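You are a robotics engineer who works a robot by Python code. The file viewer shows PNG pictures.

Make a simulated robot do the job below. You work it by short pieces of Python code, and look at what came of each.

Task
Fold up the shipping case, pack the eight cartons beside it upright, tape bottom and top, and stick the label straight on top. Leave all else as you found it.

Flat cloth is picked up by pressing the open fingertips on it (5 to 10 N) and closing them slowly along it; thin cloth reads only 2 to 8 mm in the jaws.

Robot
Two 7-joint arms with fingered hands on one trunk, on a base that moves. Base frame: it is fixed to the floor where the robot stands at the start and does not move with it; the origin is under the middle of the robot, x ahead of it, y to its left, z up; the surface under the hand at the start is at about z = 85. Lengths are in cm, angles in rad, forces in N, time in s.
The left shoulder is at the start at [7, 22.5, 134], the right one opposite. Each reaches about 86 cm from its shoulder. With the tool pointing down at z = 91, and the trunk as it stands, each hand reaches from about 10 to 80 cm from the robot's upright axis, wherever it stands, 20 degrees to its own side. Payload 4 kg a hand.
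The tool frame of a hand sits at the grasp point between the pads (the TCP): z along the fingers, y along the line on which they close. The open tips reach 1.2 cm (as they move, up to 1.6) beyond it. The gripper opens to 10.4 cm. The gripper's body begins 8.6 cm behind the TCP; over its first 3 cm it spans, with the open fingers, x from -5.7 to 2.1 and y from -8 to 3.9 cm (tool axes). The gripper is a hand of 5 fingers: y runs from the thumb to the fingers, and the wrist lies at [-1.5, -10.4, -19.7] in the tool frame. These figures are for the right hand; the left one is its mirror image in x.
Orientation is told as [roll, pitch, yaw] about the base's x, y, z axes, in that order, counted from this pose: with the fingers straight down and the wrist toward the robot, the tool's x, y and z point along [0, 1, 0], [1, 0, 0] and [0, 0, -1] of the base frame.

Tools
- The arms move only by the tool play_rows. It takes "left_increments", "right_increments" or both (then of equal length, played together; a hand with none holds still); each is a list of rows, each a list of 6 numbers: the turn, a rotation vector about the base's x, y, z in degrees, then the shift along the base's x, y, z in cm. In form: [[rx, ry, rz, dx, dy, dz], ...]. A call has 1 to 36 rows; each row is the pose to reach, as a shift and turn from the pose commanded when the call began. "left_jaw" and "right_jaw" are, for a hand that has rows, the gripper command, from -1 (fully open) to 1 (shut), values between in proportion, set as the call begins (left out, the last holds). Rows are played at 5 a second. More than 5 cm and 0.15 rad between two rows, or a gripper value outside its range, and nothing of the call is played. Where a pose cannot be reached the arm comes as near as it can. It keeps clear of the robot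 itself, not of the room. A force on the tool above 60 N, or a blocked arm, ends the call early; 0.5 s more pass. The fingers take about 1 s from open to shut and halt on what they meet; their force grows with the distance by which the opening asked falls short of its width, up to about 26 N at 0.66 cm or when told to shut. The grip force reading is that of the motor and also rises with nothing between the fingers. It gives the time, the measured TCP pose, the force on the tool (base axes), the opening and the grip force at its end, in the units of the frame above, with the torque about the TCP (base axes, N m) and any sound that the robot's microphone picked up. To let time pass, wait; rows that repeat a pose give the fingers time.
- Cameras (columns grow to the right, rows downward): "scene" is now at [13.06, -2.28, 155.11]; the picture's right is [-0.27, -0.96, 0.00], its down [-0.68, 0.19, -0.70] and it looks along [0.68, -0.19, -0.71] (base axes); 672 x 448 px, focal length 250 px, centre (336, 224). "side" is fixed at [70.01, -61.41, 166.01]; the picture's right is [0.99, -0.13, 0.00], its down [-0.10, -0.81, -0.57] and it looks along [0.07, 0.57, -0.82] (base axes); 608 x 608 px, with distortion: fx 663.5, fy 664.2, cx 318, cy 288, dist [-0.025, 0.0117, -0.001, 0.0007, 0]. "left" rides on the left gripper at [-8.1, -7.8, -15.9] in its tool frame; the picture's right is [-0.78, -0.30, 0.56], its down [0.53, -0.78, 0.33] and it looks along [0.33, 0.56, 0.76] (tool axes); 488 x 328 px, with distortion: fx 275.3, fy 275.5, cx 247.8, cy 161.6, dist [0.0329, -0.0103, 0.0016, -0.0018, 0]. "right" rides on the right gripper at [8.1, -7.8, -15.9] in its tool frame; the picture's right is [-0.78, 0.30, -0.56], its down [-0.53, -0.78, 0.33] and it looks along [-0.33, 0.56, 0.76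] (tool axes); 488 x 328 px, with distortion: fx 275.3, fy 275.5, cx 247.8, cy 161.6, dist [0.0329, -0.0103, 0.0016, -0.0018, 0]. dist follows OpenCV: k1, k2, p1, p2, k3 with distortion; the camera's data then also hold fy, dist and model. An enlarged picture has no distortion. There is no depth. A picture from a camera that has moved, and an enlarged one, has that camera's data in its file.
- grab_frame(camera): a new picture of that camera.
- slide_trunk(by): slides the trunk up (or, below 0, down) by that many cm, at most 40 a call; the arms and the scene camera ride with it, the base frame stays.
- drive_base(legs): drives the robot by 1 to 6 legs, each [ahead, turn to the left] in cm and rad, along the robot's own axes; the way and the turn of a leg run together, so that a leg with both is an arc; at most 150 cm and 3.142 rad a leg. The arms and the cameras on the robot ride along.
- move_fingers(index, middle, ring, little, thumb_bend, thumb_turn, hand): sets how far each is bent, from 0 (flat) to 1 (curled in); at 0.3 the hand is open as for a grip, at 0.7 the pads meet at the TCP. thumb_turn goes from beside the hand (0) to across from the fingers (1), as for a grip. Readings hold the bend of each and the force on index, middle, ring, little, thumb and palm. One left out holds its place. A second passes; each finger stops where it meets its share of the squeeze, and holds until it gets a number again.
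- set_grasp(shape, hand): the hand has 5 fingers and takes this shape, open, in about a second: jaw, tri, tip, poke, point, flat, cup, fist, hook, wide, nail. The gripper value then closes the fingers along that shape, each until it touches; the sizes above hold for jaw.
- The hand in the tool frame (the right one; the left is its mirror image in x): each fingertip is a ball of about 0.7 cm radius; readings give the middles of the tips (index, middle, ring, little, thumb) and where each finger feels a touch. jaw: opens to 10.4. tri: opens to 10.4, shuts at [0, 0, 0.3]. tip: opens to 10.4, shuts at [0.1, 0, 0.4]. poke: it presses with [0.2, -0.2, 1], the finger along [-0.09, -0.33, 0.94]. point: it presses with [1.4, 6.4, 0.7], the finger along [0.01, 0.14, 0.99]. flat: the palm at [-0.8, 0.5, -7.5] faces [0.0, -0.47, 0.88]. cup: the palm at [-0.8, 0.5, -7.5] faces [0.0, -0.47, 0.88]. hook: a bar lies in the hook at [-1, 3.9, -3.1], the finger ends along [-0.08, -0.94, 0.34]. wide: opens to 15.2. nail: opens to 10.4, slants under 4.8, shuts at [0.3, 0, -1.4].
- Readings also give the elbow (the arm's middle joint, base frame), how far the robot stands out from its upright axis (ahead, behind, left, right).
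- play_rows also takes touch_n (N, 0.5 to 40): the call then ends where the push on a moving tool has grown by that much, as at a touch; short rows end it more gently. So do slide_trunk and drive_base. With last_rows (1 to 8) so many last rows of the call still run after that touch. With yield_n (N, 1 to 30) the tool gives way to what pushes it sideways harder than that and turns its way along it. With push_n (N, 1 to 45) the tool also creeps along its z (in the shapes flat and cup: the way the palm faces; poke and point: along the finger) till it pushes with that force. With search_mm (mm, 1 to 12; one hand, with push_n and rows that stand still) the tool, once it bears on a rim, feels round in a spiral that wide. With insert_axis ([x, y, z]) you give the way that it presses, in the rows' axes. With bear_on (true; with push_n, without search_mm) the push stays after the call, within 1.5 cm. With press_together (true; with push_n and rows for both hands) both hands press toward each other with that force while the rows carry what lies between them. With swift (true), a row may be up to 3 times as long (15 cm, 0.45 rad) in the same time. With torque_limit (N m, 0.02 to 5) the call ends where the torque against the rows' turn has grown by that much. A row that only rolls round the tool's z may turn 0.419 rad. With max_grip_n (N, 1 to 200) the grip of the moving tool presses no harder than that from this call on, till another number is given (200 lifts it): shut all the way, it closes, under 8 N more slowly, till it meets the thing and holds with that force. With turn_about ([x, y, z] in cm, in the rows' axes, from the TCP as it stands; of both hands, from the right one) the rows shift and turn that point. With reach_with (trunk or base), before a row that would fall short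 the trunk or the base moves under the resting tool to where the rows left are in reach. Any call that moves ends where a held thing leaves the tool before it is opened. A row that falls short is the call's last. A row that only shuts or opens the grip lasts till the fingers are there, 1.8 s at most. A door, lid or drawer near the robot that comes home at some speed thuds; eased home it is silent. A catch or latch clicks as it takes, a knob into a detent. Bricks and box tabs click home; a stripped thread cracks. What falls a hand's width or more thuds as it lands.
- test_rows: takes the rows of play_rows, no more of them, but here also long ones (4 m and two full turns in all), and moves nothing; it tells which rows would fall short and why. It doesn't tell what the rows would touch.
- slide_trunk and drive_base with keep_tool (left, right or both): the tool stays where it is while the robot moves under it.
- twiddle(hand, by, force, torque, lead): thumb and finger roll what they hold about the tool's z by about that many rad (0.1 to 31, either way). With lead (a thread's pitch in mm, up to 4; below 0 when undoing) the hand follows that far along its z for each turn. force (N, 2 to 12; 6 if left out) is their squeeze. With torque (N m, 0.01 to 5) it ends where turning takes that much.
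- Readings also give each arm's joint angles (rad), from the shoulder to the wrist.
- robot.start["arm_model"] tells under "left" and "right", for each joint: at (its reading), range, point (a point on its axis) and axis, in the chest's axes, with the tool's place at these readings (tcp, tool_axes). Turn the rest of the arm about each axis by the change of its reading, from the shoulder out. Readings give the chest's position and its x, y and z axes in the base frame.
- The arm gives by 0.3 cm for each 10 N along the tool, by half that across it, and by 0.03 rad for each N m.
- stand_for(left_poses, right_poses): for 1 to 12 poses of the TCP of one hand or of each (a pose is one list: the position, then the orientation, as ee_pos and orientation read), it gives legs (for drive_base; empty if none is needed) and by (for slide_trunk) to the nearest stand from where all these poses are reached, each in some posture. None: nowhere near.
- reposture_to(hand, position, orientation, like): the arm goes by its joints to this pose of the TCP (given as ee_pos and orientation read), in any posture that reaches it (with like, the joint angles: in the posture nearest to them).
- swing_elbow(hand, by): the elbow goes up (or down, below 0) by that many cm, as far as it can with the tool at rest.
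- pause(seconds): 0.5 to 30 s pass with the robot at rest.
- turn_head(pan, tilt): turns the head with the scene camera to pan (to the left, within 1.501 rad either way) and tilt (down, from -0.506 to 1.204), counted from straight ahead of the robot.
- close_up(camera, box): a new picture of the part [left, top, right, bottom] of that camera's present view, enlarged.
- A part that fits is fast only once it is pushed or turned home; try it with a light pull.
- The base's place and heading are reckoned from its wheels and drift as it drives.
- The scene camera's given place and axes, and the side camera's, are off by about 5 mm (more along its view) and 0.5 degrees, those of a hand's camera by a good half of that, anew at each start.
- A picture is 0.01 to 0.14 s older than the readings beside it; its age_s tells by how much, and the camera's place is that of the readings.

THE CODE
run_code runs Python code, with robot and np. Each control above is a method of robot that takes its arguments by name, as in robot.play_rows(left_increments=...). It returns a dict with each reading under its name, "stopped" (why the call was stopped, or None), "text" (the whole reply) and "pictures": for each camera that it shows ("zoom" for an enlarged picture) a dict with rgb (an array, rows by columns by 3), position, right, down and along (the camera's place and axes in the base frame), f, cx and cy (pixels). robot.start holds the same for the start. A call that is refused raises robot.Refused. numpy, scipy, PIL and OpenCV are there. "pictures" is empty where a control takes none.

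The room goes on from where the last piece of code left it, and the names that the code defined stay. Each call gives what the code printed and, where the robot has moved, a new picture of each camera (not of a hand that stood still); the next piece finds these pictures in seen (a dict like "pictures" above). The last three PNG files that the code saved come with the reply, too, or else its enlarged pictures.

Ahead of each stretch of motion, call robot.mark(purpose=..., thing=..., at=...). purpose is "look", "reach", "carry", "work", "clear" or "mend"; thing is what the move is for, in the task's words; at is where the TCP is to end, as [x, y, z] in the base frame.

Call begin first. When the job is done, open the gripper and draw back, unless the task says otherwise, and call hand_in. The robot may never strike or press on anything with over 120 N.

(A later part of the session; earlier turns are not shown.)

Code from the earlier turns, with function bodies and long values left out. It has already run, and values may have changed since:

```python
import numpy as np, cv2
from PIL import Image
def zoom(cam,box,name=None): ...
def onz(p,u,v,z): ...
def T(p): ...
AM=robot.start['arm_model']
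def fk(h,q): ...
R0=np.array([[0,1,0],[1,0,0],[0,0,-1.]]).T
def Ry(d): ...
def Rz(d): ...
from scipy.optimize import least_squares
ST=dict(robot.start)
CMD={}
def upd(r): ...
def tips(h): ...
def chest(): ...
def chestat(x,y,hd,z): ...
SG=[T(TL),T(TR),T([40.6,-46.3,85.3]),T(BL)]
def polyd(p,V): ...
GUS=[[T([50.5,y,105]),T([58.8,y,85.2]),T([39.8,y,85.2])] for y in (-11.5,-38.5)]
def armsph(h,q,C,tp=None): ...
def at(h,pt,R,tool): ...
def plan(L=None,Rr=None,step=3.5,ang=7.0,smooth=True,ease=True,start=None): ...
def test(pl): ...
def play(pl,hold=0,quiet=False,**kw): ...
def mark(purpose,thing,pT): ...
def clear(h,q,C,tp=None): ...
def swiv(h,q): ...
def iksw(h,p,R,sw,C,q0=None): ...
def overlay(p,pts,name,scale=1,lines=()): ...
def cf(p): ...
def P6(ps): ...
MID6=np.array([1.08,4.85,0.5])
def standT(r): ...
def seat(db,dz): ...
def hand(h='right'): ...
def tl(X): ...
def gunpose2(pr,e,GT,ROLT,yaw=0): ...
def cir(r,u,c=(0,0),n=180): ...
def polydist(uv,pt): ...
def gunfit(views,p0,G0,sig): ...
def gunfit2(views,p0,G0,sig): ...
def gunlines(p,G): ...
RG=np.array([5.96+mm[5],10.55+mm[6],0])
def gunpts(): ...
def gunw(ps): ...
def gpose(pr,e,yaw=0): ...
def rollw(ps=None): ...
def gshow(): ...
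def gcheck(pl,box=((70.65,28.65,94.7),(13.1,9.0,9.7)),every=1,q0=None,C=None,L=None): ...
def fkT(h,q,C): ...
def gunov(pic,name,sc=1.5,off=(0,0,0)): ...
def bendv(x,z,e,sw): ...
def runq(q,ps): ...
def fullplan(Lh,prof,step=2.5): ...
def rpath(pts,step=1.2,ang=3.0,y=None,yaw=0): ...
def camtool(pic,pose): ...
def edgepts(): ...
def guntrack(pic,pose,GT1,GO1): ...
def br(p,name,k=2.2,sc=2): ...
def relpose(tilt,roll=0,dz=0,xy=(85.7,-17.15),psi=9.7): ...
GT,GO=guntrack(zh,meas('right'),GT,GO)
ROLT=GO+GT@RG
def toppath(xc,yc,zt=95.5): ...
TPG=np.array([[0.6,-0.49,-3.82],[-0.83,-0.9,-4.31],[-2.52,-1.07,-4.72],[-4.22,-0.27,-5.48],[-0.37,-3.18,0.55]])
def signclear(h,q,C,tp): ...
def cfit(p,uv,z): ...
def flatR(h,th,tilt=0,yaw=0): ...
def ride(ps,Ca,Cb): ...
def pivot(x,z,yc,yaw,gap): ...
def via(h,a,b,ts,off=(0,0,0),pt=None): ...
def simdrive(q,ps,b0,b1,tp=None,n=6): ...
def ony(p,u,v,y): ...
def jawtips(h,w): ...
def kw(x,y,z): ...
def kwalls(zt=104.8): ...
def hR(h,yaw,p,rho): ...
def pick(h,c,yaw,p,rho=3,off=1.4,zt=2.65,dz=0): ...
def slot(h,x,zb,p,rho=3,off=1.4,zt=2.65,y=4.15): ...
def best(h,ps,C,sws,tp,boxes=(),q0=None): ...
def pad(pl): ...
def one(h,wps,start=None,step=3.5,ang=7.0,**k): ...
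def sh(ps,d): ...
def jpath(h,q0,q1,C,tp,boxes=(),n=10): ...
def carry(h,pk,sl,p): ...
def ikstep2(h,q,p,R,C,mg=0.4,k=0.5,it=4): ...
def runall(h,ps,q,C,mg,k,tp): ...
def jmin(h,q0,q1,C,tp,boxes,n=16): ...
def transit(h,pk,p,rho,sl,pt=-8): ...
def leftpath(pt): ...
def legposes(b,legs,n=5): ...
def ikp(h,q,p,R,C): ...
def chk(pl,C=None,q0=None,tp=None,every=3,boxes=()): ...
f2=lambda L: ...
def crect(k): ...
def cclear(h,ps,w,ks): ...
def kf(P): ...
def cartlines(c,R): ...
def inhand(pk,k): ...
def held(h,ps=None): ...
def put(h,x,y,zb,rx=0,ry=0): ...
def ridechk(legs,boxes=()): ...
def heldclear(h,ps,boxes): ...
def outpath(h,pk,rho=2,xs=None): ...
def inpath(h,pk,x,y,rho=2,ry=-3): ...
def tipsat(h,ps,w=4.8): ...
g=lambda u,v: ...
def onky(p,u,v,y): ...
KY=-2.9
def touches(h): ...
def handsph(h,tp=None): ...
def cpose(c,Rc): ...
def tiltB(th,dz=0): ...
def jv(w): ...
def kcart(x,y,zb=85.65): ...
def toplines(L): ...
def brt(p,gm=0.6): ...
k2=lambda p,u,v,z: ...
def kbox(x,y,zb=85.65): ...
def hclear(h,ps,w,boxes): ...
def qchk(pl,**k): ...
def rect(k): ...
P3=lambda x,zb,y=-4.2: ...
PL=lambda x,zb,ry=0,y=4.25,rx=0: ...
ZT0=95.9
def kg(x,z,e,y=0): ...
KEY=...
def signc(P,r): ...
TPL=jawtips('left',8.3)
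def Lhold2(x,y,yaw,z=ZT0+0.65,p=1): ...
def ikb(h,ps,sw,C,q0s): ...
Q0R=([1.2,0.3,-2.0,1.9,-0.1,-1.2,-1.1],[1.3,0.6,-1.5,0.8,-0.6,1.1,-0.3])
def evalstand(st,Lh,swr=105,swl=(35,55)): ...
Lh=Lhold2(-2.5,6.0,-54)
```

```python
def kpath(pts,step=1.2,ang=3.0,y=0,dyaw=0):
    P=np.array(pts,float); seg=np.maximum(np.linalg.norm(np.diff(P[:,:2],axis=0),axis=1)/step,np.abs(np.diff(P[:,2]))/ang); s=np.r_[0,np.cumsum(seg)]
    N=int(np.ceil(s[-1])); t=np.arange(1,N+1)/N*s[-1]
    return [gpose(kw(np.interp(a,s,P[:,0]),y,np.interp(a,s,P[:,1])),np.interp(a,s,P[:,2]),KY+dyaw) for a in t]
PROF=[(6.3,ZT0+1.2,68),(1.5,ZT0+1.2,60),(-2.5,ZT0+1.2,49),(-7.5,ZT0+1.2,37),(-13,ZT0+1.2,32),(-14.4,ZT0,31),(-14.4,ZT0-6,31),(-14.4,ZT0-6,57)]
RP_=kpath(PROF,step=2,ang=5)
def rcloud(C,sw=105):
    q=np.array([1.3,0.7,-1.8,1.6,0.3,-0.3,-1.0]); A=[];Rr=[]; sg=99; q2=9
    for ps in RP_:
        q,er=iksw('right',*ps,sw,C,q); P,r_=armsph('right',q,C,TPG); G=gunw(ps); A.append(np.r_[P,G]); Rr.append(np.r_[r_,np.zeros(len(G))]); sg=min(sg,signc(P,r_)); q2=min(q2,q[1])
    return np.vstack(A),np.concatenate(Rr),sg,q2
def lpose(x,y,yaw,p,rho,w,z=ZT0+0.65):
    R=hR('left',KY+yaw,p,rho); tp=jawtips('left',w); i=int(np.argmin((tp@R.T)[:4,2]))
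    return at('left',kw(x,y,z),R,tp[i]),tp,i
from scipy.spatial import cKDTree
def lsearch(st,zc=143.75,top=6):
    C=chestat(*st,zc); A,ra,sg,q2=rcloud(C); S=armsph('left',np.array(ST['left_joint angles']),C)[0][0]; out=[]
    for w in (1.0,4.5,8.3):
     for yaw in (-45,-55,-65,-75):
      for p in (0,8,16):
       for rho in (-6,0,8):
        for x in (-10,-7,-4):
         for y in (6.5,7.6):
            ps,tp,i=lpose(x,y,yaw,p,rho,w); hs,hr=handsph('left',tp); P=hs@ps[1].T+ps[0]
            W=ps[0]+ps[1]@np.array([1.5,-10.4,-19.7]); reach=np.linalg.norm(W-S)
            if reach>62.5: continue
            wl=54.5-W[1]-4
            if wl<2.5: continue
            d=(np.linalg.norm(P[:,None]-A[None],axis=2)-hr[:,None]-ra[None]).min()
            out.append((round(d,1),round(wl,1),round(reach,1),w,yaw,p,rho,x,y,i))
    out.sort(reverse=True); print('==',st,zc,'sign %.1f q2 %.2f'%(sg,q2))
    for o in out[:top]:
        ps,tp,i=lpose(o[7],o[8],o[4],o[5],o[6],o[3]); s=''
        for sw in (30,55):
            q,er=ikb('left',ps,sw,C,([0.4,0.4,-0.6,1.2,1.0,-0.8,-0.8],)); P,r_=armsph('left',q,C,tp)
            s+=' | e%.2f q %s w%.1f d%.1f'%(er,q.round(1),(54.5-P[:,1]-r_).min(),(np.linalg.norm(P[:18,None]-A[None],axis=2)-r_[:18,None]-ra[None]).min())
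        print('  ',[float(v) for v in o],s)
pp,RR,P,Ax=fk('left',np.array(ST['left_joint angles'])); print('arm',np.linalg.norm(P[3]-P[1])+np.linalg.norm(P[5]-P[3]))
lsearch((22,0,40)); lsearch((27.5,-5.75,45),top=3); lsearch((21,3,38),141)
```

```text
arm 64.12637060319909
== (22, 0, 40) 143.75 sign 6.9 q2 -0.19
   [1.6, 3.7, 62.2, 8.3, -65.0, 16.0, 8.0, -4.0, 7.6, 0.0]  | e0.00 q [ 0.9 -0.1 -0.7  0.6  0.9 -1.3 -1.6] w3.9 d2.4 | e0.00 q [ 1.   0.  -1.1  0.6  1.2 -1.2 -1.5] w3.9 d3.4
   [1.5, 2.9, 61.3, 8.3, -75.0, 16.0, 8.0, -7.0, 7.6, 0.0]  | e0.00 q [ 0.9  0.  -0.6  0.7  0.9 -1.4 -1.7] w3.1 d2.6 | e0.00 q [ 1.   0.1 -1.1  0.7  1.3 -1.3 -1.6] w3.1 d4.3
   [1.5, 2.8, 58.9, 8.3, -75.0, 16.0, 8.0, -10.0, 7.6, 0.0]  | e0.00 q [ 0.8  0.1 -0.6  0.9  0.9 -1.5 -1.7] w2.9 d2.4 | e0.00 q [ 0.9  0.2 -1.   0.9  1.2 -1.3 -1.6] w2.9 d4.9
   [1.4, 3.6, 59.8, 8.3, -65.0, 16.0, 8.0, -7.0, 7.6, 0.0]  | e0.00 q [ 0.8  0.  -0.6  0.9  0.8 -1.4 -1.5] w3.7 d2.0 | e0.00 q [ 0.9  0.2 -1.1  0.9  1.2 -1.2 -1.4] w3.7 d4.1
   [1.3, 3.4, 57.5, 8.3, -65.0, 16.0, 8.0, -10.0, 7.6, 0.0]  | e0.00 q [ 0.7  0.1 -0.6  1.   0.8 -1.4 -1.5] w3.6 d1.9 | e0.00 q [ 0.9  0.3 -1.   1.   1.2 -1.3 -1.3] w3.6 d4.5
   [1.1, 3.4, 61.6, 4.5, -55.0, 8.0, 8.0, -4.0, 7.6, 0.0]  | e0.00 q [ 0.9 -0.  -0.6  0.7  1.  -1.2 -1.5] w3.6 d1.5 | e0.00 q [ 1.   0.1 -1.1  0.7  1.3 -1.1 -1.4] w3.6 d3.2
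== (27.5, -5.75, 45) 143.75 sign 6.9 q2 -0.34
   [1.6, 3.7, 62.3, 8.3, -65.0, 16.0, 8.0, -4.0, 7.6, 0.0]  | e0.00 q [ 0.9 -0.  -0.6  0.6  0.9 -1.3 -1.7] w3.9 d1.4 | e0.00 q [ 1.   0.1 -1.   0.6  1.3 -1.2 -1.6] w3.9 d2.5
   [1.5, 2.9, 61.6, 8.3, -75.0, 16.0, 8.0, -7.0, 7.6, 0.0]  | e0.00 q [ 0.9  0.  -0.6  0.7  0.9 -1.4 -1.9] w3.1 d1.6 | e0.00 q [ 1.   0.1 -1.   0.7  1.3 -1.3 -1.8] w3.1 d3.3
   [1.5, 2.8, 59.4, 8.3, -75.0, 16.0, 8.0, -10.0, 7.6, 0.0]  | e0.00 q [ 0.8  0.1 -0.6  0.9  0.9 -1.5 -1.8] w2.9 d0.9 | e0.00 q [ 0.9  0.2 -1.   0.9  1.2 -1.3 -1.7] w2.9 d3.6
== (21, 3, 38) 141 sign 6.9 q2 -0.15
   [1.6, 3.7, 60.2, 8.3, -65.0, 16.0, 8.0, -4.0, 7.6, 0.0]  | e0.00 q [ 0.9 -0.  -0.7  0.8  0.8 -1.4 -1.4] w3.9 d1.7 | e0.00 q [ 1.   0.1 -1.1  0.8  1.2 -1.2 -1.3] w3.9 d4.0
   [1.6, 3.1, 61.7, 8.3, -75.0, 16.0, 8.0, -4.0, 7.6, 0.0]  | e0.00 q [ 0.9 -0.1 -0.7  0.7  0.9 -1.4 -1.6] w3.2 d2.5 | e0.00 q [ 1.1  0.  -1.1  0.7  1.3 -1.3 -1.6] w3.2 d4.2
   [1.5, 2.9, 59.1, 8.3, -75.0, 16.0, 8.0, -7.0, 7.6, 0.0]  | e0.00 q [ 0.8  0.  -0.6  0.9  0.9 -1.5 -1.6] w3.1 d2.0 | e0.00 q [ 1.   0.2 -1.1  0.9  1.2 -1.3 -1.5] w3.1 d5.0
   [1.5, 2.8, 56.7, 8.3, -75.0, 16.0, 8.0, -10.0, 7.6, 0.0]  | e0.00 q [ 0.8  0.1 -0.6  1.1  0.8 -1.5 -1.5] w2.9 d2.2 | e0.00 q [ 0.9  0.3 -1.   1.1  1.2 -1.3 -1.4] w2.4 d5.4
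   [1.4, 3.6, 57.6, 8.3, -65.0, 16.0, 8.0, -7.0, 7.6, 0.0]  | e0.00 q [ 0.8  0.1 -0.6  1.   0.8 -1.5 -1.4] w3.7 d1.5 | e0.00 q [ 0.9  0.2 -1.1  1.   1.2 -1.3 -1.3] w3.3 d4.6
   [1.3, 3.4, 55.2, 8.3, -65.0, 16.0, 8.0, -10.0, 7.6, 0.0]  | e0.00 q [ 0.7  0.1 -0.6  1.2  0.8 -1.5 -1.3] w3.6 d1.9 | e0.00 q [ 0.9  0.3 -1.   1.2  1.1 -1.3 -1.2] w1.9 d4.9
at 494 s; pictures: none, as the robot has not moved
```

```python
RPf=kpath(PROF,step=1.5,ang=3.5)
LH2,TPL2,_=lpose(-9,7.4,-65,14,8,8.3)
for st,zc in [((22,0,40),143.75),((18,3.5,39),143.75),((19,3,44),143.75),((16,2,40),143.75),((20,0,46),143.75)]:
    C=chestat(*st,zc); print('==',st,zc)
    for sw in (100,115):
        for mg,k in ((0,0),(.5,.5),(.6,1)):
            q,er=iksw('right',*RPf[0],sw,C,[1.3,0.7,-1.8,1.6,-1.9,0.3,0.8]); sg=99; em=0; mq6=9; st_=0
            for ps in RPf:
                q0=q; q,e1,e2=ikstep2('right',q,*ps,C,mg,k); P,r_=armsph('right',q,C,TPG); sg=min(sg,signc(P,r_)); em=max(em,e1,e2*20); mq6=min(mq6,abs(q[5])); st_=max(st_,np.abs(q-q0).max())
            print('  sw',sw,mg,'sign %.1f err %.1f min|q6| %.2f step %.2f endsw %.0f'%(sg,em,mq6,st_,swiv('right',q)),q.round(1))
    q=np.array([0.5,0.4,-0.6,1.3,0.7,-1.0,-0.5])
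    for ps in one('left',[LH2],start=(kw(0,3,97),Rz(KY)@R0),step=2,ang=4): q,e1,e2=ikp('left',q,*ps,C)
    print('  left',q.round(1),round(e1,2),clear('left',q,C,TPL2),'far q4',ikb('right',KEY['far'],90,C,Q0R[::-1])[0][3].round(2))
```

```text
== (22, 0, 40) 143.75
  sw 100 0 sign 1.7 err 9.2 min|q6| 0.23 step 0.71 endsw 136 [ 1.7 -0.1 -2.5  2.  -2.8  1.   3. ]
  sw 100 0.5 sign -1.9 err 8.2 min|q6| 0.23 step 1.85 endsw 99 [ 1.3  0.3 -2.1  2.  -2.8  0.9  2.3]
  sw 100 0.6 sign -2.1 err 8.1 min|q6| 0.23 step 1.57 endsw 96 [ 1.3  0.3 -2.1  2.  -2.8  0.9  2.2]
  sw 115 0 sign 1.7 err 9.2 min|q6| 0.12 step 0.73 endsw 136 [ 1.7 -0.1 -2.5  2.  -2.8  1.   3. ]
  sw 115 0.5 sign -1.9 err 8.2 min|q6| 0.14 step 1.87 endsw 99 [ 1.3  0.3 -2.1  2.  -2.8  0.9  2.3]
  sw 115 0.6 sign -2.1 err 8.1 min|q6| 0.15 step 1.59 endsw 96 [ 1.3  0.3 -2.1  2.  -2.8  0.9  2.2]
  left [ 0.9  0.2 -1.   1.   1.2 -1.3 -1.4] 0.0 sign 30.2(24) wall 2.6(17) elb [ 29.  42. 124.] far q4 0.76
== (18, 3.5, 39) 143.75
  sw 100 0 sign 0.9 err 7.1 min|q6| 0.21 step 0.63 endsw -30 [-0.2 -0.4 -0.3  2.  -2.8  1.1 -0.3]
  sw 100 0.5 sign 2.6 err 4.9 min|q6| 0.21 step 0.51 endsw -6 [-0.1 -0.  -0.5  2.  -2.8  1.   0.1]
  sw 100 0.6 sign 0.8 err 4.9 min|q6| 0.21 step 0.76 endsw 4 [-0.   0.1 -0.6  2.  -2.8  1.   0.3]
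  sw 115 0 sign 6.9 err 0.0 min|q6| 0.02 step 0.14 endsw 125 [ 1.6  0.2 -2.5  2.  -0.3 -0.9 -0.4]
  sw 115 0.5 sign 3.7 err 0.0 min|q6| 0.02 step 0.19 endsw 89 [ 1.1  0.5 -1.9  2.  -0.1 -0.8 -1.1]
  sw 115 0.6 sign 2.6 err 0.0 min|q6| 0.02 step 0.30 endsw 82 [ 1.   0.5 -1.8  2.  -0.1 -0.8 -1.2]
  left [ 1.   0.1 -1.1  0.9  1.3 -1.2 -1.4] 0.0 sign 30.2(24) wall 2.6(17) elb [ 29.  45. 126.] far q4 0.5
== (19, 3, 44) 143.75
  sw 100 0 sign -0.1 err 7.0 min|q6| 0.21 step 0.60 endsw -32 [-0.3 -0.4 -0.2  2.  -2.8  1.1 -0.2]
  sw 100 0.5 sign 0.4 err 5.5 min|q6| 0.21 step 0.54 endsw -13 [-0.2 -0.1 -0.4  2.  -2.8  1.   0.1]
  sw 100 0.6 sign -0.8 err 5.5 min|q6| 0.21 step 0.46 endsw -5 [-0.1 -0.  -0.5  2.  -2.8  1.   0.2]
  sw 115 0 sign 0.2 err 7.1 min|q6| 0.06 step 0.58 endsw -32 [-0.3 -0.4 -0.2  2.  -2.8  1.1 -0.2]
  sw 115 0.5 sign 0.6 err 5.5 min|q6| 0.07 step 0.55 endsw -13 [-0.2 -0.1 -0.4  2.  -2.8  1.   0.1]
  sw 115 0.6 sign -0.8 err 5.5 min|q6| 0.07 step 0.47 endsw -5 [-0.1 -0.  -0.5  2.  -2.8  1.   0.2]
  left [ 1.   0.  -1.3  0.7  1.4 -1.1 -1.4] 0.0 sign 30.2(24) wall 2.6(17) elb [ 30.  44. 128.] far q4 0.78
== (16, 2, 40) 143.75
  sw 100 0 sign 1.1 err 7.5 min|q6| 0.15 step 0.59 endsw -27 [-0.1 -0.4 -0.2  1.9 -2.8  1.1 -0.2]
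  sw 100 0.5 sign 1.3 err 5.1 min|q6| 0.15 step 0.59 endsw 0 [-0.   0.  -0.5  1.9 -2.8  1.   0.2]
  sw 100 0.6 sign 2.2 err 5.1 min|q6| 0.15 step 0.59 endsw 10 [ 0.1  0.1 -0.6  1.9 -2.8  0.9  0.4]
  sw 115 0 sign 6.9 err 0.0 min|q6| 0.04 step 0.13 endsw 119 [ 1.5  0.3 -2.4  1.9 -0.3 -0.8 -0.5]
  sw 115 0.5 sign 4.6 err 0.0 min|q6| 0.04 step 0.12 endsw 92 [ 1.2  0.5 -1.9  1.9 -0.1 -0.7 -1.1]
  sw 115 0.6 sign 3.6 err 0.0 min|q6| 0.04 step 0.22 endsw 86 [ 1.1  0.5 -1.8  1.9 -0.  -0.7 -1.2]
  left [ 1.1  0.  -1.2  0.6  1.4 -1.1 -1.5] 0.0 sign 30.2(24) wall 2.6(17) elb [ 30.  41. 128.] far q4 0.13
== (20, 0, 46) 143.75
  sw 100 0 sign -1.9 err 10.5 min|q6| 0.22 step 0.94 endsw 133 [ 1.7  0.1 -2.5  2.1 -2.8  1.1  2.9]
  sw 100 0.5 sign -1.4 err 7.6 min|q6| 0.22 step 0.46 endsw -16 [-0.2 -0.2 -0.4  2.  -2.8  1.   0.1]
  sw 100 0.6 sign -1.6 err 7.6 min|q6| 0.22 step 0.44 endsw -11 [-0.1 -0.1 -0.4  2.  -2.8  1.   0.2]
  sw 115 0 sign -1.5 err 10.5 min|q6| 0.10 step 0.86 endsw 133 [ 1.7  0.1 -2.5  2.1 -2.8  1.1  2.9]
  sw 115 0.5 sign -1.3 err 7.6 min|q6| 0.12 step 0.46 endsw -16 [-0.2 -0.2 -0.4  2.  -2.8  1.   0.1]
  sw 115 0.6 sign -1.6 err 7.6 min|q6| 0.13 step 0.44 endsw -11 [-0.1 -0.1 -0.4  2.  -2.8  1.   0.2]
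  left [ 1.1 -0.  -1.3  0.6  1.5 -1.1 -1.5] 0.0 sign 30.2(24) wall 2.6(17) elb [ 31.  40. 128.] far q4 0.8
at 494 s; pictures: none, as the robot has not moved
```

```python
def caselines(zt=95.4,zf=104.65):
    L=[]
    for z in (85,zt,zf): L.append([kw(x,y,z) for x,y in((-13.08,-9.15),(13.08,-9.15),(13.08,9.15),(-13.08,9.15),(-13.08,-9.15))])
    return L
zd=zoom('side',[185,40,425,280]); zs=zoom('scene',[160,195,290,320])
overlay(brt(zd,0.8),[],'a.png',2,caselines()); overlay(brt(zs,0.8),[],'b.png',2,caselines())
```

```text
at 494 s; pictures: a.png, b.png
```

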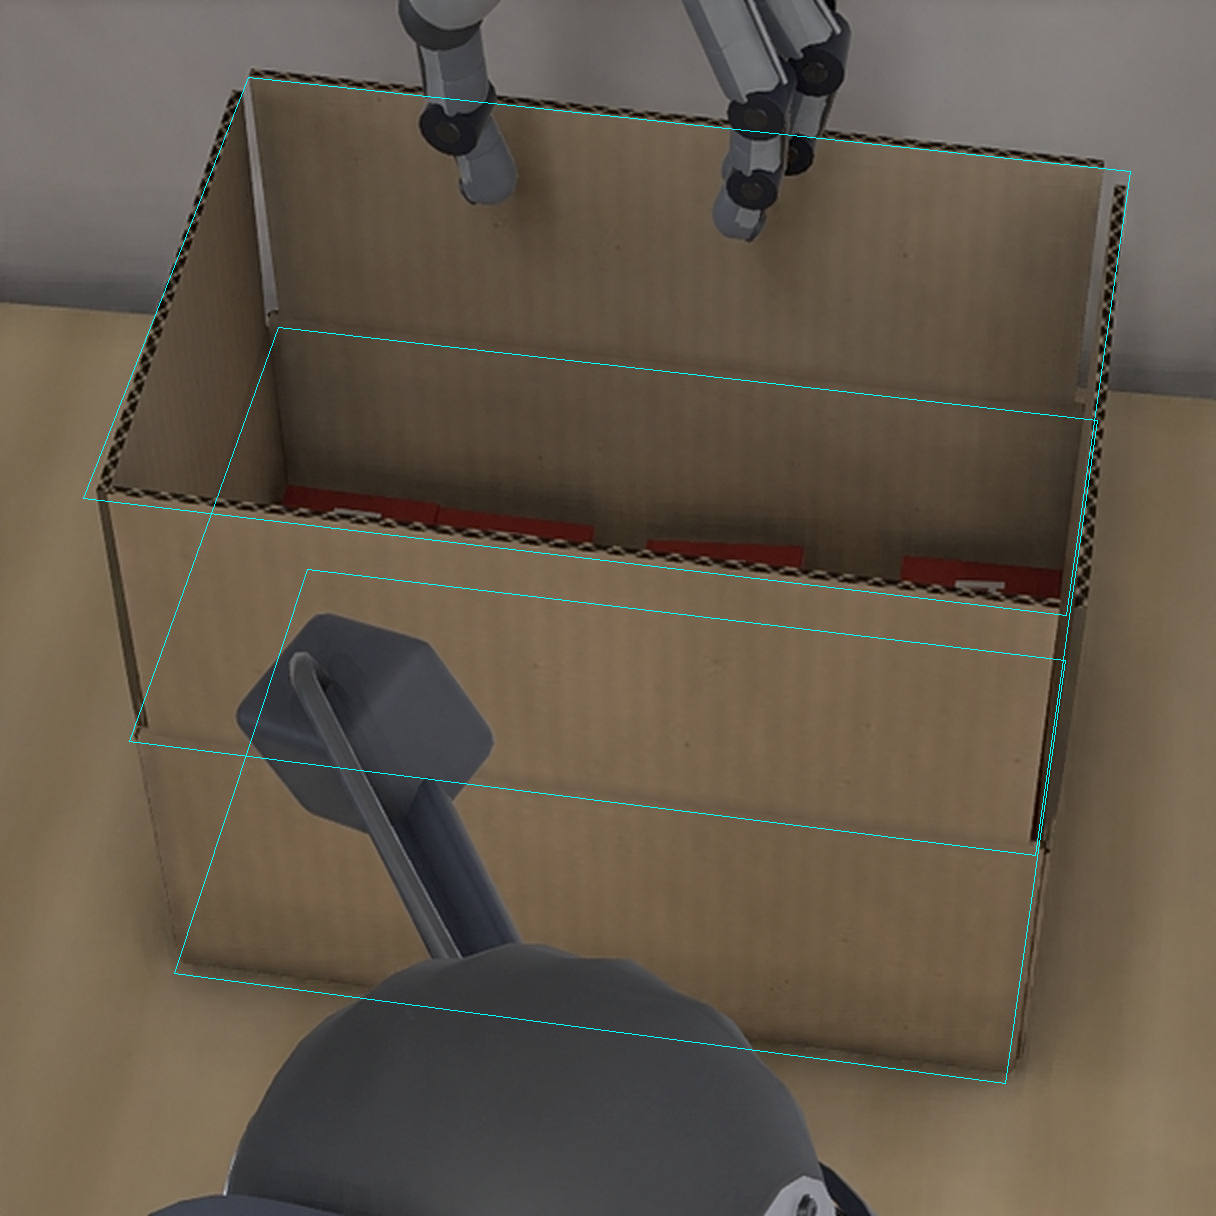

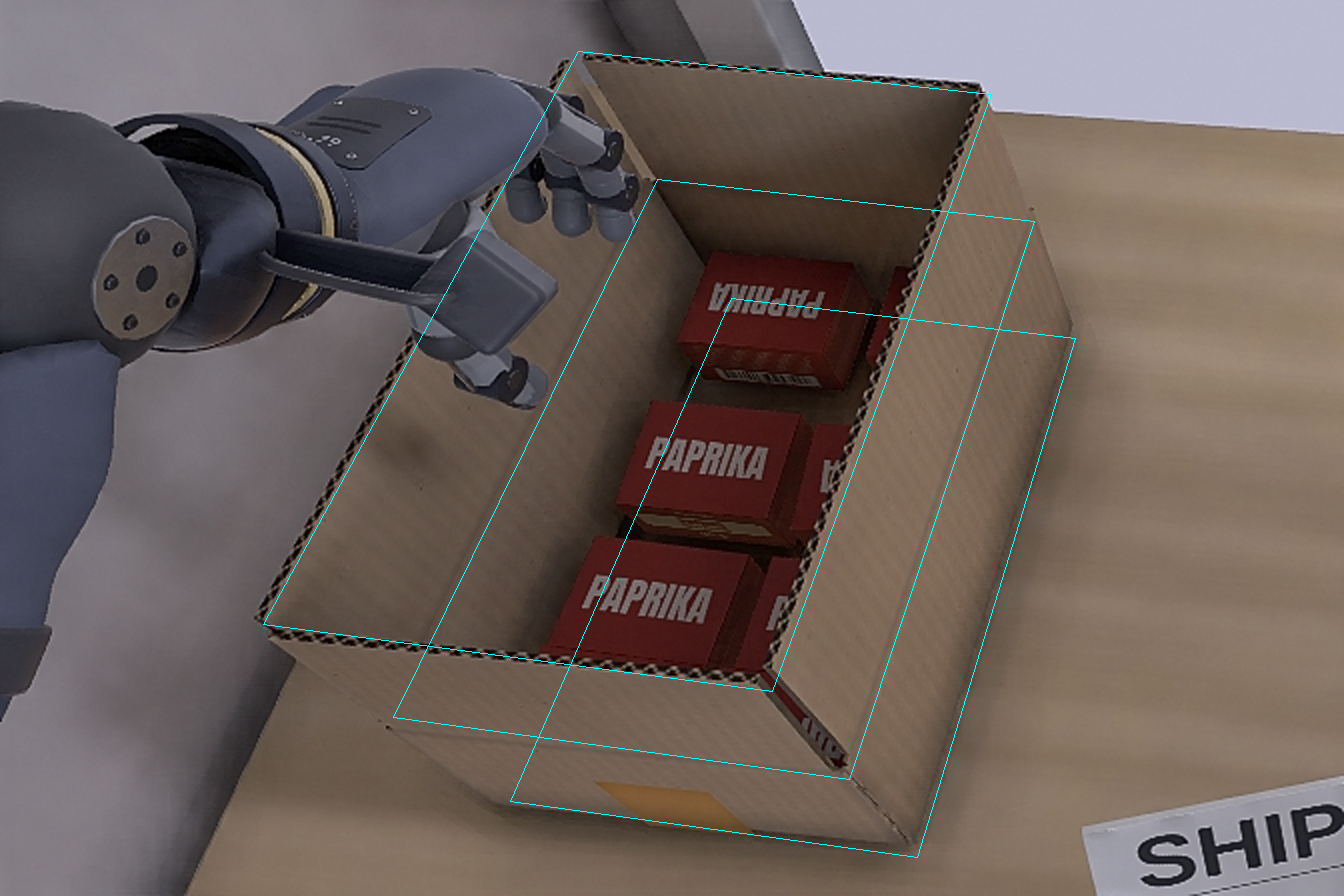

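```python
MID5=np.array([1.1,3.45,0.4]); TP5=jawtips('left',5.5)
def farc(al,p,r=7.3,y=3.6,H=(12.95,95.5)):
    a=np.radians(al); return at('left',kw(H[0]-r*np.sin(a)+0.85*np.cos(a),y,H[1]+r*np.cos(a)+0.85*np.sin(a)),hR('left',KY,p,1),MID5)
f0=farc(0,-4)
l1=one('left',[sh(f0,(-2.0,0,4.8)),sh(f0,(0.9,0,3.2)),sh(f0,(0.8,0,0.2))],step=3.5)
arc=[farc(a,-4-2*a/125) for a in (0,8,18,30,42,54,66,78,90,102,113,121,125)]
q=chk({'left':l1+arc},tp={'left':TP5},every=3,boxes=[kwalls()[i] for i in (0,2,3)])
print([min(hclear('left',x,5.5,[kwalls()[1]])) for x in l1])
print(hclear('left',arc[-1],5.5,[kbox(1.6,4.4,85.4),kbox(1.6,-4.1,85.4),kbox(10.1,4.4)]))
test({'left':l1+arc})
```

```text
0 l [ 74.  33. 108.] elb [ 33.  37. 119.] [ 0.6  0.4 -0.6  1.6  0.6 -1.2  0. ]
3 l [ 83.  33. 107.] elb [ 41.  34. 121.] [ 0.8  0.2 -0.6  1.2  0.6 -1.1 -0. ]
6 l [ 83.  33. 103.] elb [ 41.  33. 121.] [ 0.7  0.2 -0.7  1.1  0.6 -1.  -0.1]
9 l [ 80.  33. 102.] elb [ 37.  34. 119.] [ 0.6  0.3 -0.6  1.3  0.6 -1.  -0.1]
12 l [76. 33. 99.] elb [ 33.  34. 117.] [ 0.5  0.3 -0.6  1.4  0.6 -0.9 -0.1]
15 l [75. 33. 95.] elb [ 32.  33. 116.] [ 0.5  0.3 -0.6  1.3  0.6 -0.8 -0.1]
18 l [76. 33. 92.] elb [ 33.  32. 116.] [ 0.5  0.3 -0.7  1.2  0.6 -0.7 -0.2]
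n 19 {'l sign': (17.1, 15, 18), 'l err': (-0.0, 18, 0), 'l wall': (11.7, 0, 7), 'l elbwall': (11.7, 0, 7), 'l box': (0.8, 14, 25), 'arms': (31.1, 3, 0)}
[(7.59, 15), (5.13, 17), (2.96, 10), (1.62, 10), (0.86, 9), (0.75, 12)]
[(1.29, 13), (2.94, 13), (1.87, 10)]
TEST: every row is in reach
at 494 s; pictures: scene, side
```

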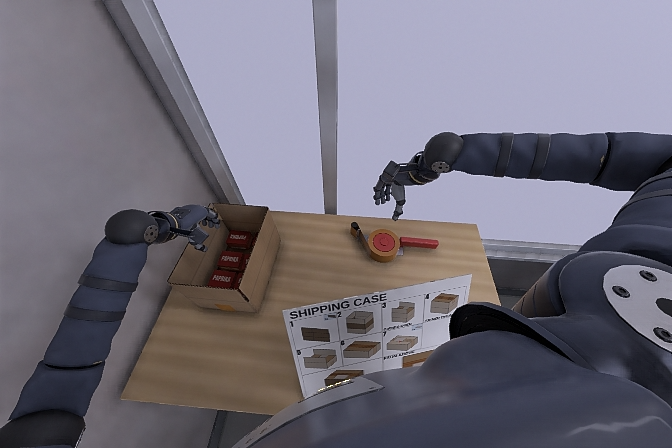

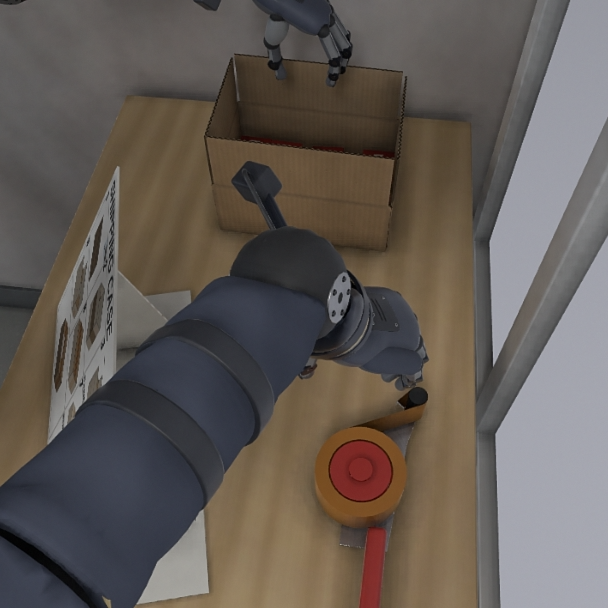

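```python
mark('work','far short top flap of the shipping case',arc[-1][0])
r=play({'left':l1+arc[:9]})
print(kf(tips('left')[1]))
zs=zoom('scene',[160,195,290,320]); overlay(brt(zs,0.8),[],'b.png',1.5,caselines())
```

```text
["left joints allow a turn about the tool's z of: [1.396, -1.222]", 'stops so far: 2']
left p [75.4  33.28 96.7 ] rpy [ 1. -6. -3.] F [ 4.  -0.3  3.8] Tq [ 0.12 -0.02 -0.05] w 5.44 ff [2.7, 0.0, 0.0, 2.5, 0.0, 0.0] elb [ 32.  34. 116.] q [ 0.48  0.34 -0.63  1.36  0.57 -0.84 -0.08]
[ 5.89  3.49 96.67]
at 498 s; pictures: scene, left, side, b.png
```

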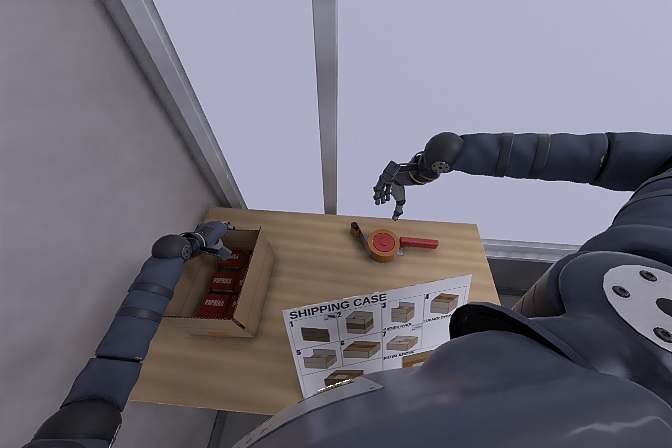

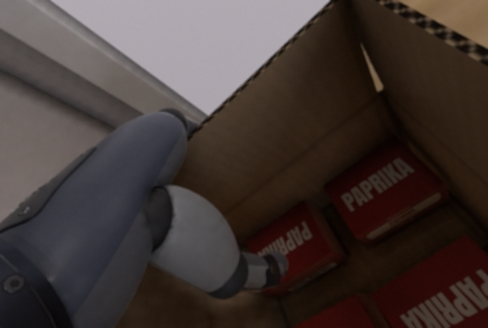

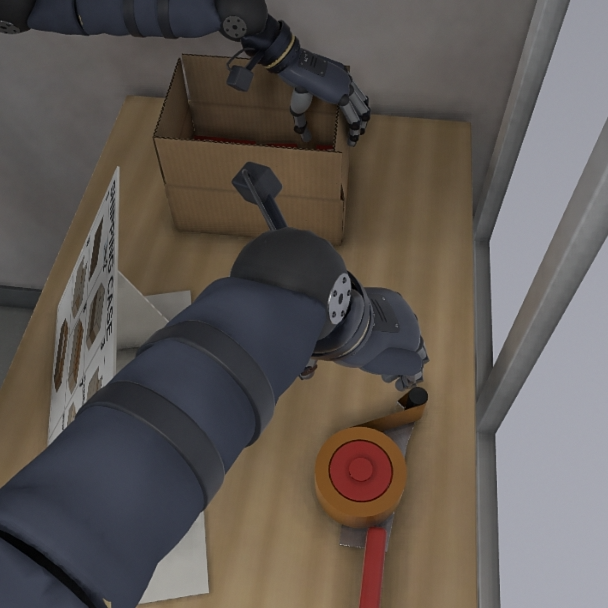

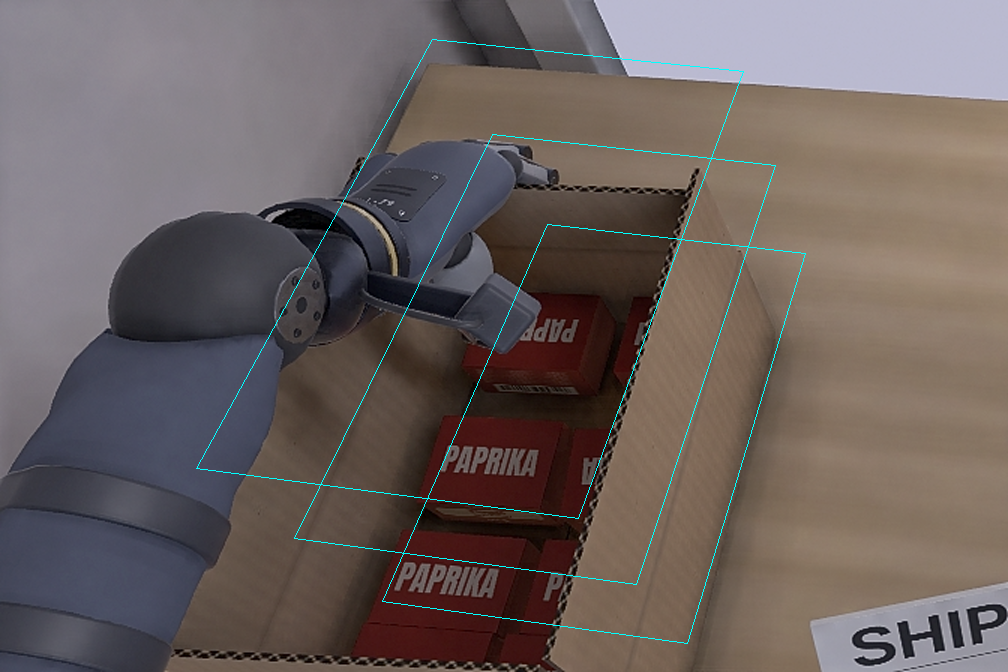

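```python
print([T(onz(zoom('side',[140,40,380,280]),*uv,85)).round(1) for uv in [(92,481),(513,517)]])
C0=chest(); Cn=chestat(19,4.2,37.5,C0[0][2])
def solvelegs(th1=-40,a1=-12):
    b0=(C0[0][0],C0[0][1],np.degrees(np.arctan2(C0[1][1,0],C0[1][0,0])))
    mk=lambda x:[[a1,np.radians(th1)],[x[0],0],[0,np.radians(37.5-b0[2]-th1)],[x[1],0]]
    s=least_squares(lambda x:np.array(legposes(b0,mk(x),20)[-1][:2])-[19,4.2],[-10,16]); return [[float(a),float(t)] for a,t in mk(s.x)]
LEGS=solvelegs(); print(LEGS)
Lr=ride((np.array([56.5,32.5,117.3]),hR('left',KY,-14,1)),Cn,C0); Rr2=ride((np.array([79,12,117.5]),hR('right',70,0,0)),Cn,C0)
print(Lr[0],Rr2[0])
cur=CMD['left']; cr=CMD['right']
WL=[sh(cur,(1.0,0,2)),sh(cur,(1.2,0,9)),(np.array([74,27,113.]),hR('left',-6,-10,1)),Lr]
WR=[cr,sh(cr,(1,0.5,1.5)),((cr[0]+Rr2[0])/2+[0,0,1],hR('right',48,5,3)),Rr2]
pl=plan(WL,WR,step=3.8,ang=8)
qe=chk(pl,tp={'left':TP5},every=2)
STs={h:ST[h+'_joint angles'] for h in qe}
for h in qe: ST[h+'_joint angles']=list(qe[h])
ridechk(LEGS,boxes=[((65.8,31.3,94.8),(13.2,9.2,9.8),KY)])
for h in qe: ST[h+'_joint angles']=STs[h]
test(pl)
```

```text
[array([52.4, 22.1, 85. ]), array([79. , 22.3, 85. ])]
[[-12.0, -0.6981317007977318], [-10.008526424828512, 0.0], [0.0, 0.8503292076650784], [16.286588906639132, 0.0]]
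[ 68.86  16.43 117.29] [ 87.99  -7.24 117.47]
0 l [76. 33. 98.] elb [ 33.  34. 117.] [ 0.5  0.3 -0.6  1.4  0.6 -0.9 -0.1] || r [ 82. -13. 112.] elb [ 67. -47. 142.] [ 1.4  1.4 -1.7  2.1  1.1 -0.9  0.9]
2 l [ 76.  33. 105.] elb [ 34.  35. 118.] [ 0.6  0.4 -0.6  1.5  0.6 -1.1 -0. ] || r [ 83. -12. 113.] elb [ 67. -46. 142.] [ 1.4  1.4 -1.7  2.1  1.2 -0.9  0.8]
4 l [ 75.  30. 111.] elb [ 33.  36. 118.] [ 0.6  0.4 -0.6  1.7  0.6 -1.2  0.1] || r [ 84. -11. 115.] elb [ 68. -46. 142.] [ 1.5  1.3 -1.7  2.1  1.1 -0.9  0.7]
6 l [ 73.  24. 115.] elb [ 33.  35. 117.] [ 0.5  0.4 -0.6  1.9  0.5 -1.3  0.2] || r [ 86.  -9. 116.] elb [ 69. -45. 142.] [ 1.5  1.3 -1.7  2.   1.2 -0.9  0.4]
8 l [ 70.  18. 117.] elb [ 32.  33. 116.] [ 0.5  0.3 -0.7  2.1  0.4 -1.4  0.2] || r [ 88.  -8. 117.] elb [ 69. -44. 142.] [ 1.5  1.3 -1.7  1.9  1.4 -0.8  0.2]
9 l [ 69.  16. 117.] elb [ 32.  33. 116.] [ 0.5  0.3 -0.7  2.2  0.4 -1.4  0.3] || r [ 88.  -7. 117.] elb [ 69. -44. 142.] [ 1.5  1.3 -1.7  1.9  1.4 -0.8  0.1]
n 10 {'l sign': (13.8, 9, 40), 'l err': (-0.0, 9, 0), 'l wall': (12.6, 3, 7), 'l elbwall': (12.6, 3, 7), 'r sign': (16.9, 0, 40), 'r err': (-0.0, 9, 0), 'arms': (21.5, 9, 0)}
end [19.   4.2 37.5] {'lwall': 5.4, 'lsign': 3.8, 'lwin': 24.8, 'lbox': 8.8, 'rwall': 35.5, 'rsign': 4.8, 'rwin': 6.7, 'rbox': 13.2} {'left': array([60., 50., 97.]), 'right': array([ 74.,   5., 112.])}
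TEST: every row is in reach
at 498 s; pictures: scene, side, 650_zoom.png, 651_zoom.png
```

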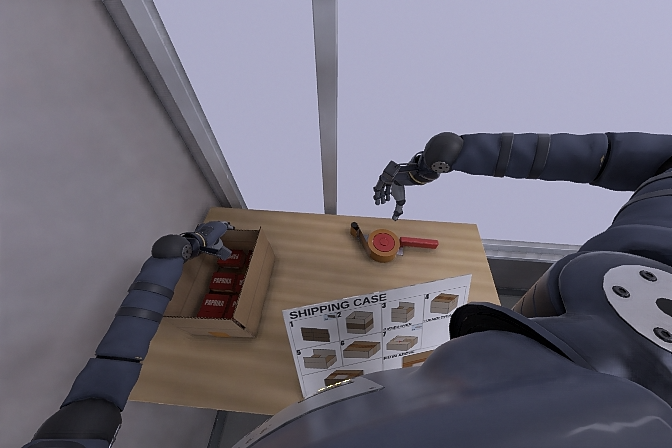

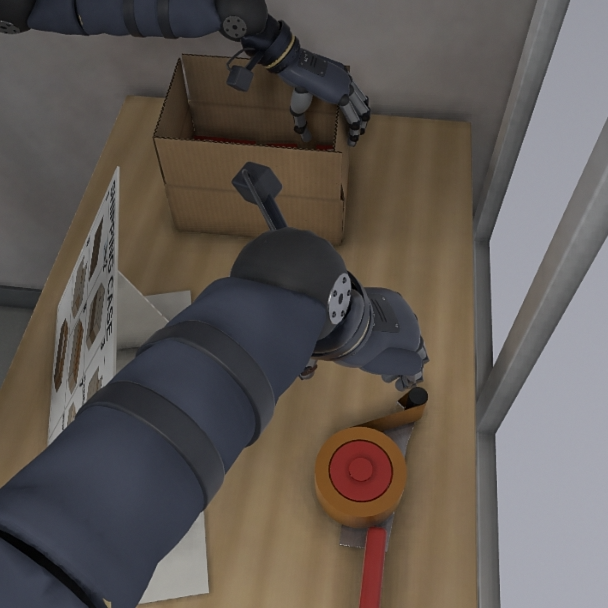

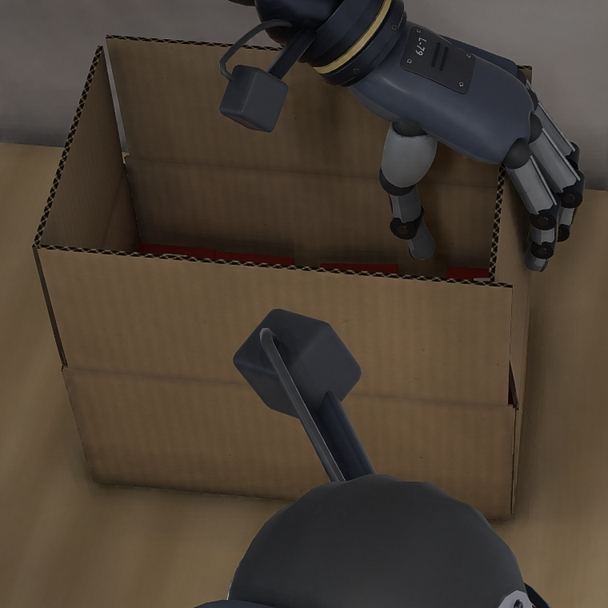

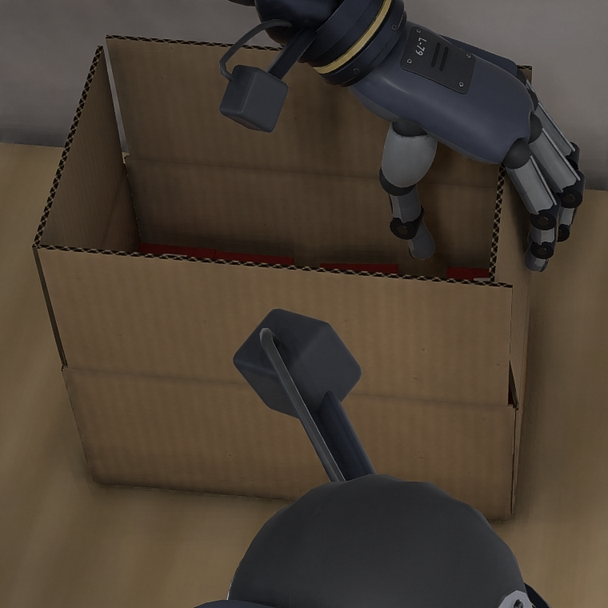

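```python
Image.fromarray(cv2.resize(robot.start['pictures']['scene']['rgb'],None,fx=1.5,fy=1.5,interpolation=cv2.INTER_CUBIC)).save('a.png')
for nm,x,y,yaw in (('back',-80,0,180),('right',10,-110,-90)):
    d=Rz(yaw)@np.array([0,10,0])
    r=robot.stand_for(right_poses=[P6((np.array([x,y,105.])-d,Rz(yaw)@R0))],left_poses=[P6((np.array([x,y,105.])+d,Rz(yaw)@R0))]); print(nm,x,y,standT(r))
```

```text
back -80 0 (array([-46.4,   5. ]), 14, 0.0, [[0.0, -0.644], [-75.0, 0.0], [0.0, 0.382]])
right 10 -110 None
at 498 s; pictures: scene, side, a.png
```

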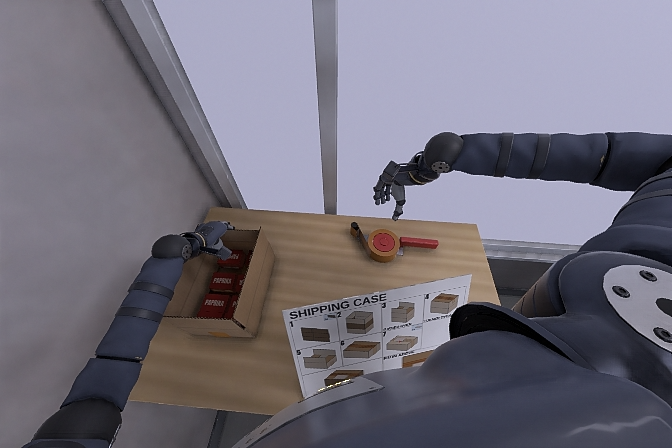

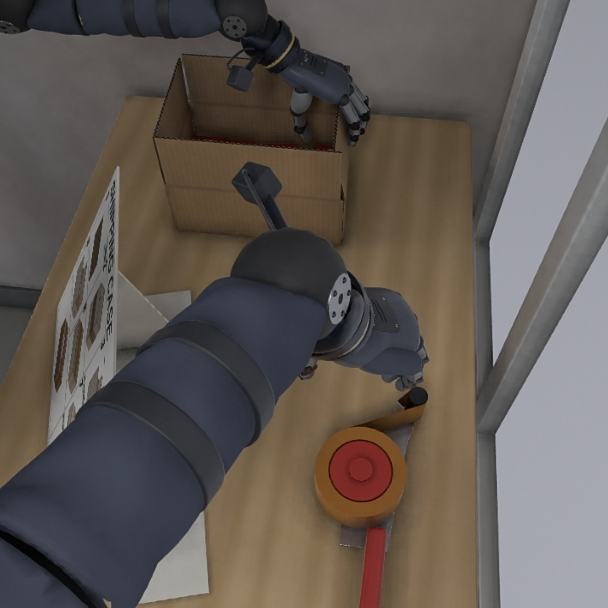

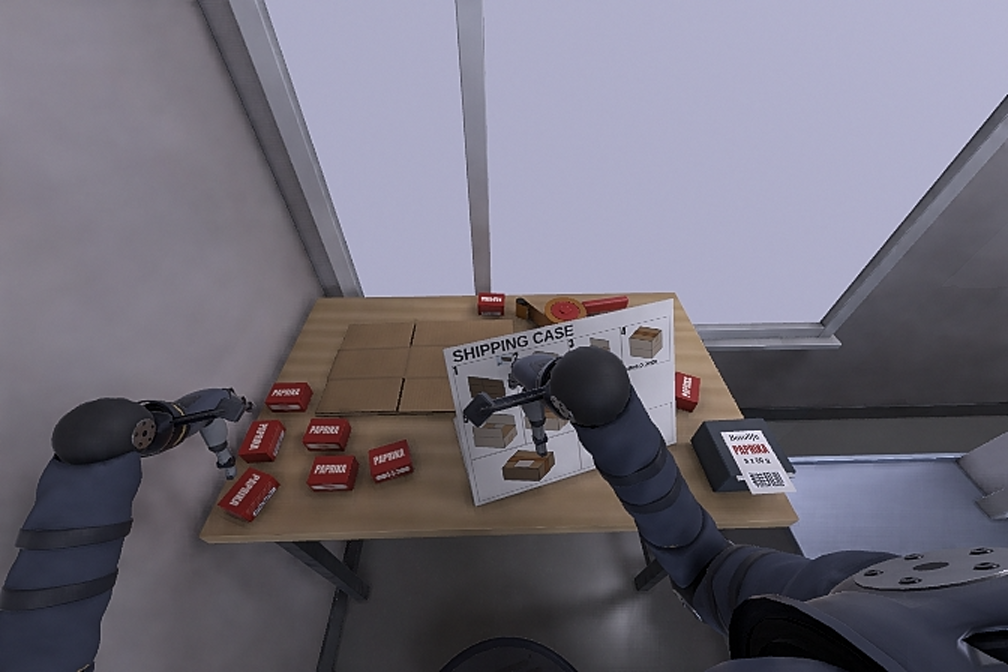

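```python
def walk(n,v,d=0):
    if isinstance(v,dict):
        if 'rgb' in v and 'along' in v: yield n,v
        elif d<2:
            for k,x in v.items(): yield from walk(n+'.'+str(k),x,d+1)
    elif isinstance(v,(list,tuple)) and d<2 and len(v)<12:
        for i,x in enumerate(v): yield from walk(n+'[%d]'%i,x,d+1)
for n in list(globals()):
    if n.startswith('_'): continue
    for nm,p in walk(n,globals()[n]):
        a=T(p['along']); 
        if a[1]<-0.25: print(nm,T(p['position']).round(0),a.round(2),round(p['f']))
p0=robot.start['pictures']['scene']
for z in (0,45,85): print(z,[T(onz(p0,u/1.5,v/1.5,z)).round(0)[:2] for u,v in [(795,458),(958,458),(1005,505),(805,555),(1005,432)]])
for y in (-60,-70,-80,-90):
    r=robot.stand_for(right_poses=[P6((np.array([0,y-10,105.]),Rz(-60)@R0))]); print(y,standT(r))
for y in (-120,-140,-170):
    r=robot.stand_for(right_poses=[P6((np.array([0,y,105.]),Rz(-60)@R0))]); print(y,standT(r))
```

```text
z1 [ 53.  40. 121.] [ 0.6  -0.26 -0.76] 504
zr [ 67.  37. 105.] [ 0.37 -0.38 -0.85] 275
zr_ [ 52.   3. 133.] [ 0.6  -0.25 -0.76] 378
zgun [ 68.   0. 137.] [ 0.35 -0.48 -0.8 ] 747
zc8 [ 68.   0. 137.] [ 0.35 -0.48 -0.8 ] 1230
g1 [ 86. -20. 112.] [ 0.3  -0.29 -0.91] 696
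zz [ 53.  40. 121.] [ 0.6  -0.26 -0.76] 1133
zr2 [ 68.  35. 127.] [ 0.38 -0.25 -0.89] 275
0 [array([  87., -130.]), array([  85., -201.]), array([  65., -202.]), array([  50., -111.]), array([  96., -235.])]
45 [array([ 66., -92.]), array([  64., -143.]), array([  50., -143.]), array([ 39., -79.]), array([  72., -166.])]
85 [array([ 47., -58.]), array([ 46., -90.]), array([ 36., -91.]), array([ 30., -50.]), array([  51., -105.])]
-60 (array([ 14.7, -12.9]), 29, -10.0, [[-15.0, 0.0]])
-70 (array([ 11.7, -23. ]), 29, 0.0, [[0.0, 0.321], [-23.72, 0.0], [0.0, -0.321]])
-80 (array([  5.1, -26.6]), 29, 0.0, [[0.0, 0.244], [-30.92, 0.0], [0.0, -0.244]])
-90 (array([ -1.5, -30.3]), 29, -10.0, [[0.0, 0.197], [-38.24, 0.0], [0.0, -0.197]])
-120 (array([ -8. , -33.9]), -1, -20.0, [[0.0, 0.166], [-45.62, 0.0], [0.0, -0.689]])
-140 None
-170 None
at 498 s; pictures: scene, side
```

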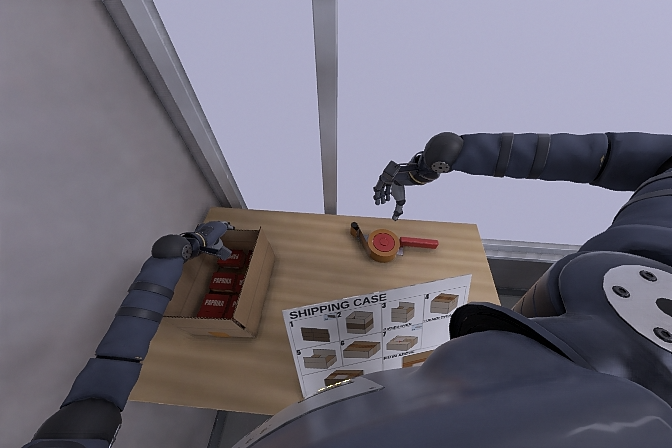

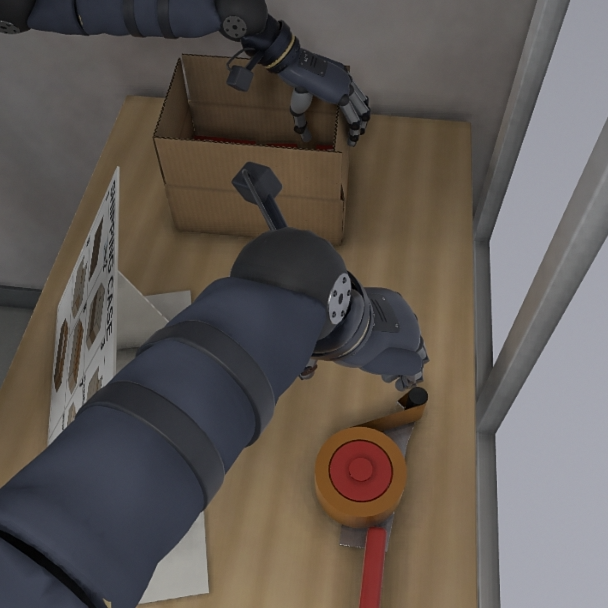

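```python
mark('clear','far short top flap of the shipping case',Lr[0])
r=play(pl)
mark('look','room on the right and the label',Rr2[0])
r=upd(robot.turn_head(pan=-1.5,tilt=0.62))
sR=robot.grab_frame(camera='scene')['pictures']['scene']
Image.fromarray(cv2.resize(sR['rgb'],None,fx=1.8,fy=1.8,interpolation=cv2.INTER_CUBIC)).save('a.png')
```

```text
["left joints allow a turn about the tool's z of: [3.84, -1.047]", "right joints allow a turn about the tool's z of: [2.793, -2.967]", 'stops so far: 2']
left p [ 68.58  16.35 117.68] rpy [  1. -14. -12.] F [-0.5 -0.8  0.3] Tq [-0.02  0.01  0.  ] w 5.45 ff [0.0, 0.0, 0.0, 0.0, 0.0, 0.0] elb [ 32.  33. 116.] q [ 0.47  0.31 -0.71  2.19  0.4  -1.4   0.27]
right p [ 87.77  -7.45 117.54] rpy [-0. -0. 61.] F [ 0.4 -0.2  0.1] Tq [-0.01 -0.01  0.03] w 5.61 ff [0.0, 0.1, 0.0, 0.0, 0.0, 0.0] elb [ 69. -44. 142.] q [ 1.46  1.29 -1.64  1.9   1.44 -0.76  0.07]
at 502 s; pictures: scene, right, left, side, a.png
```

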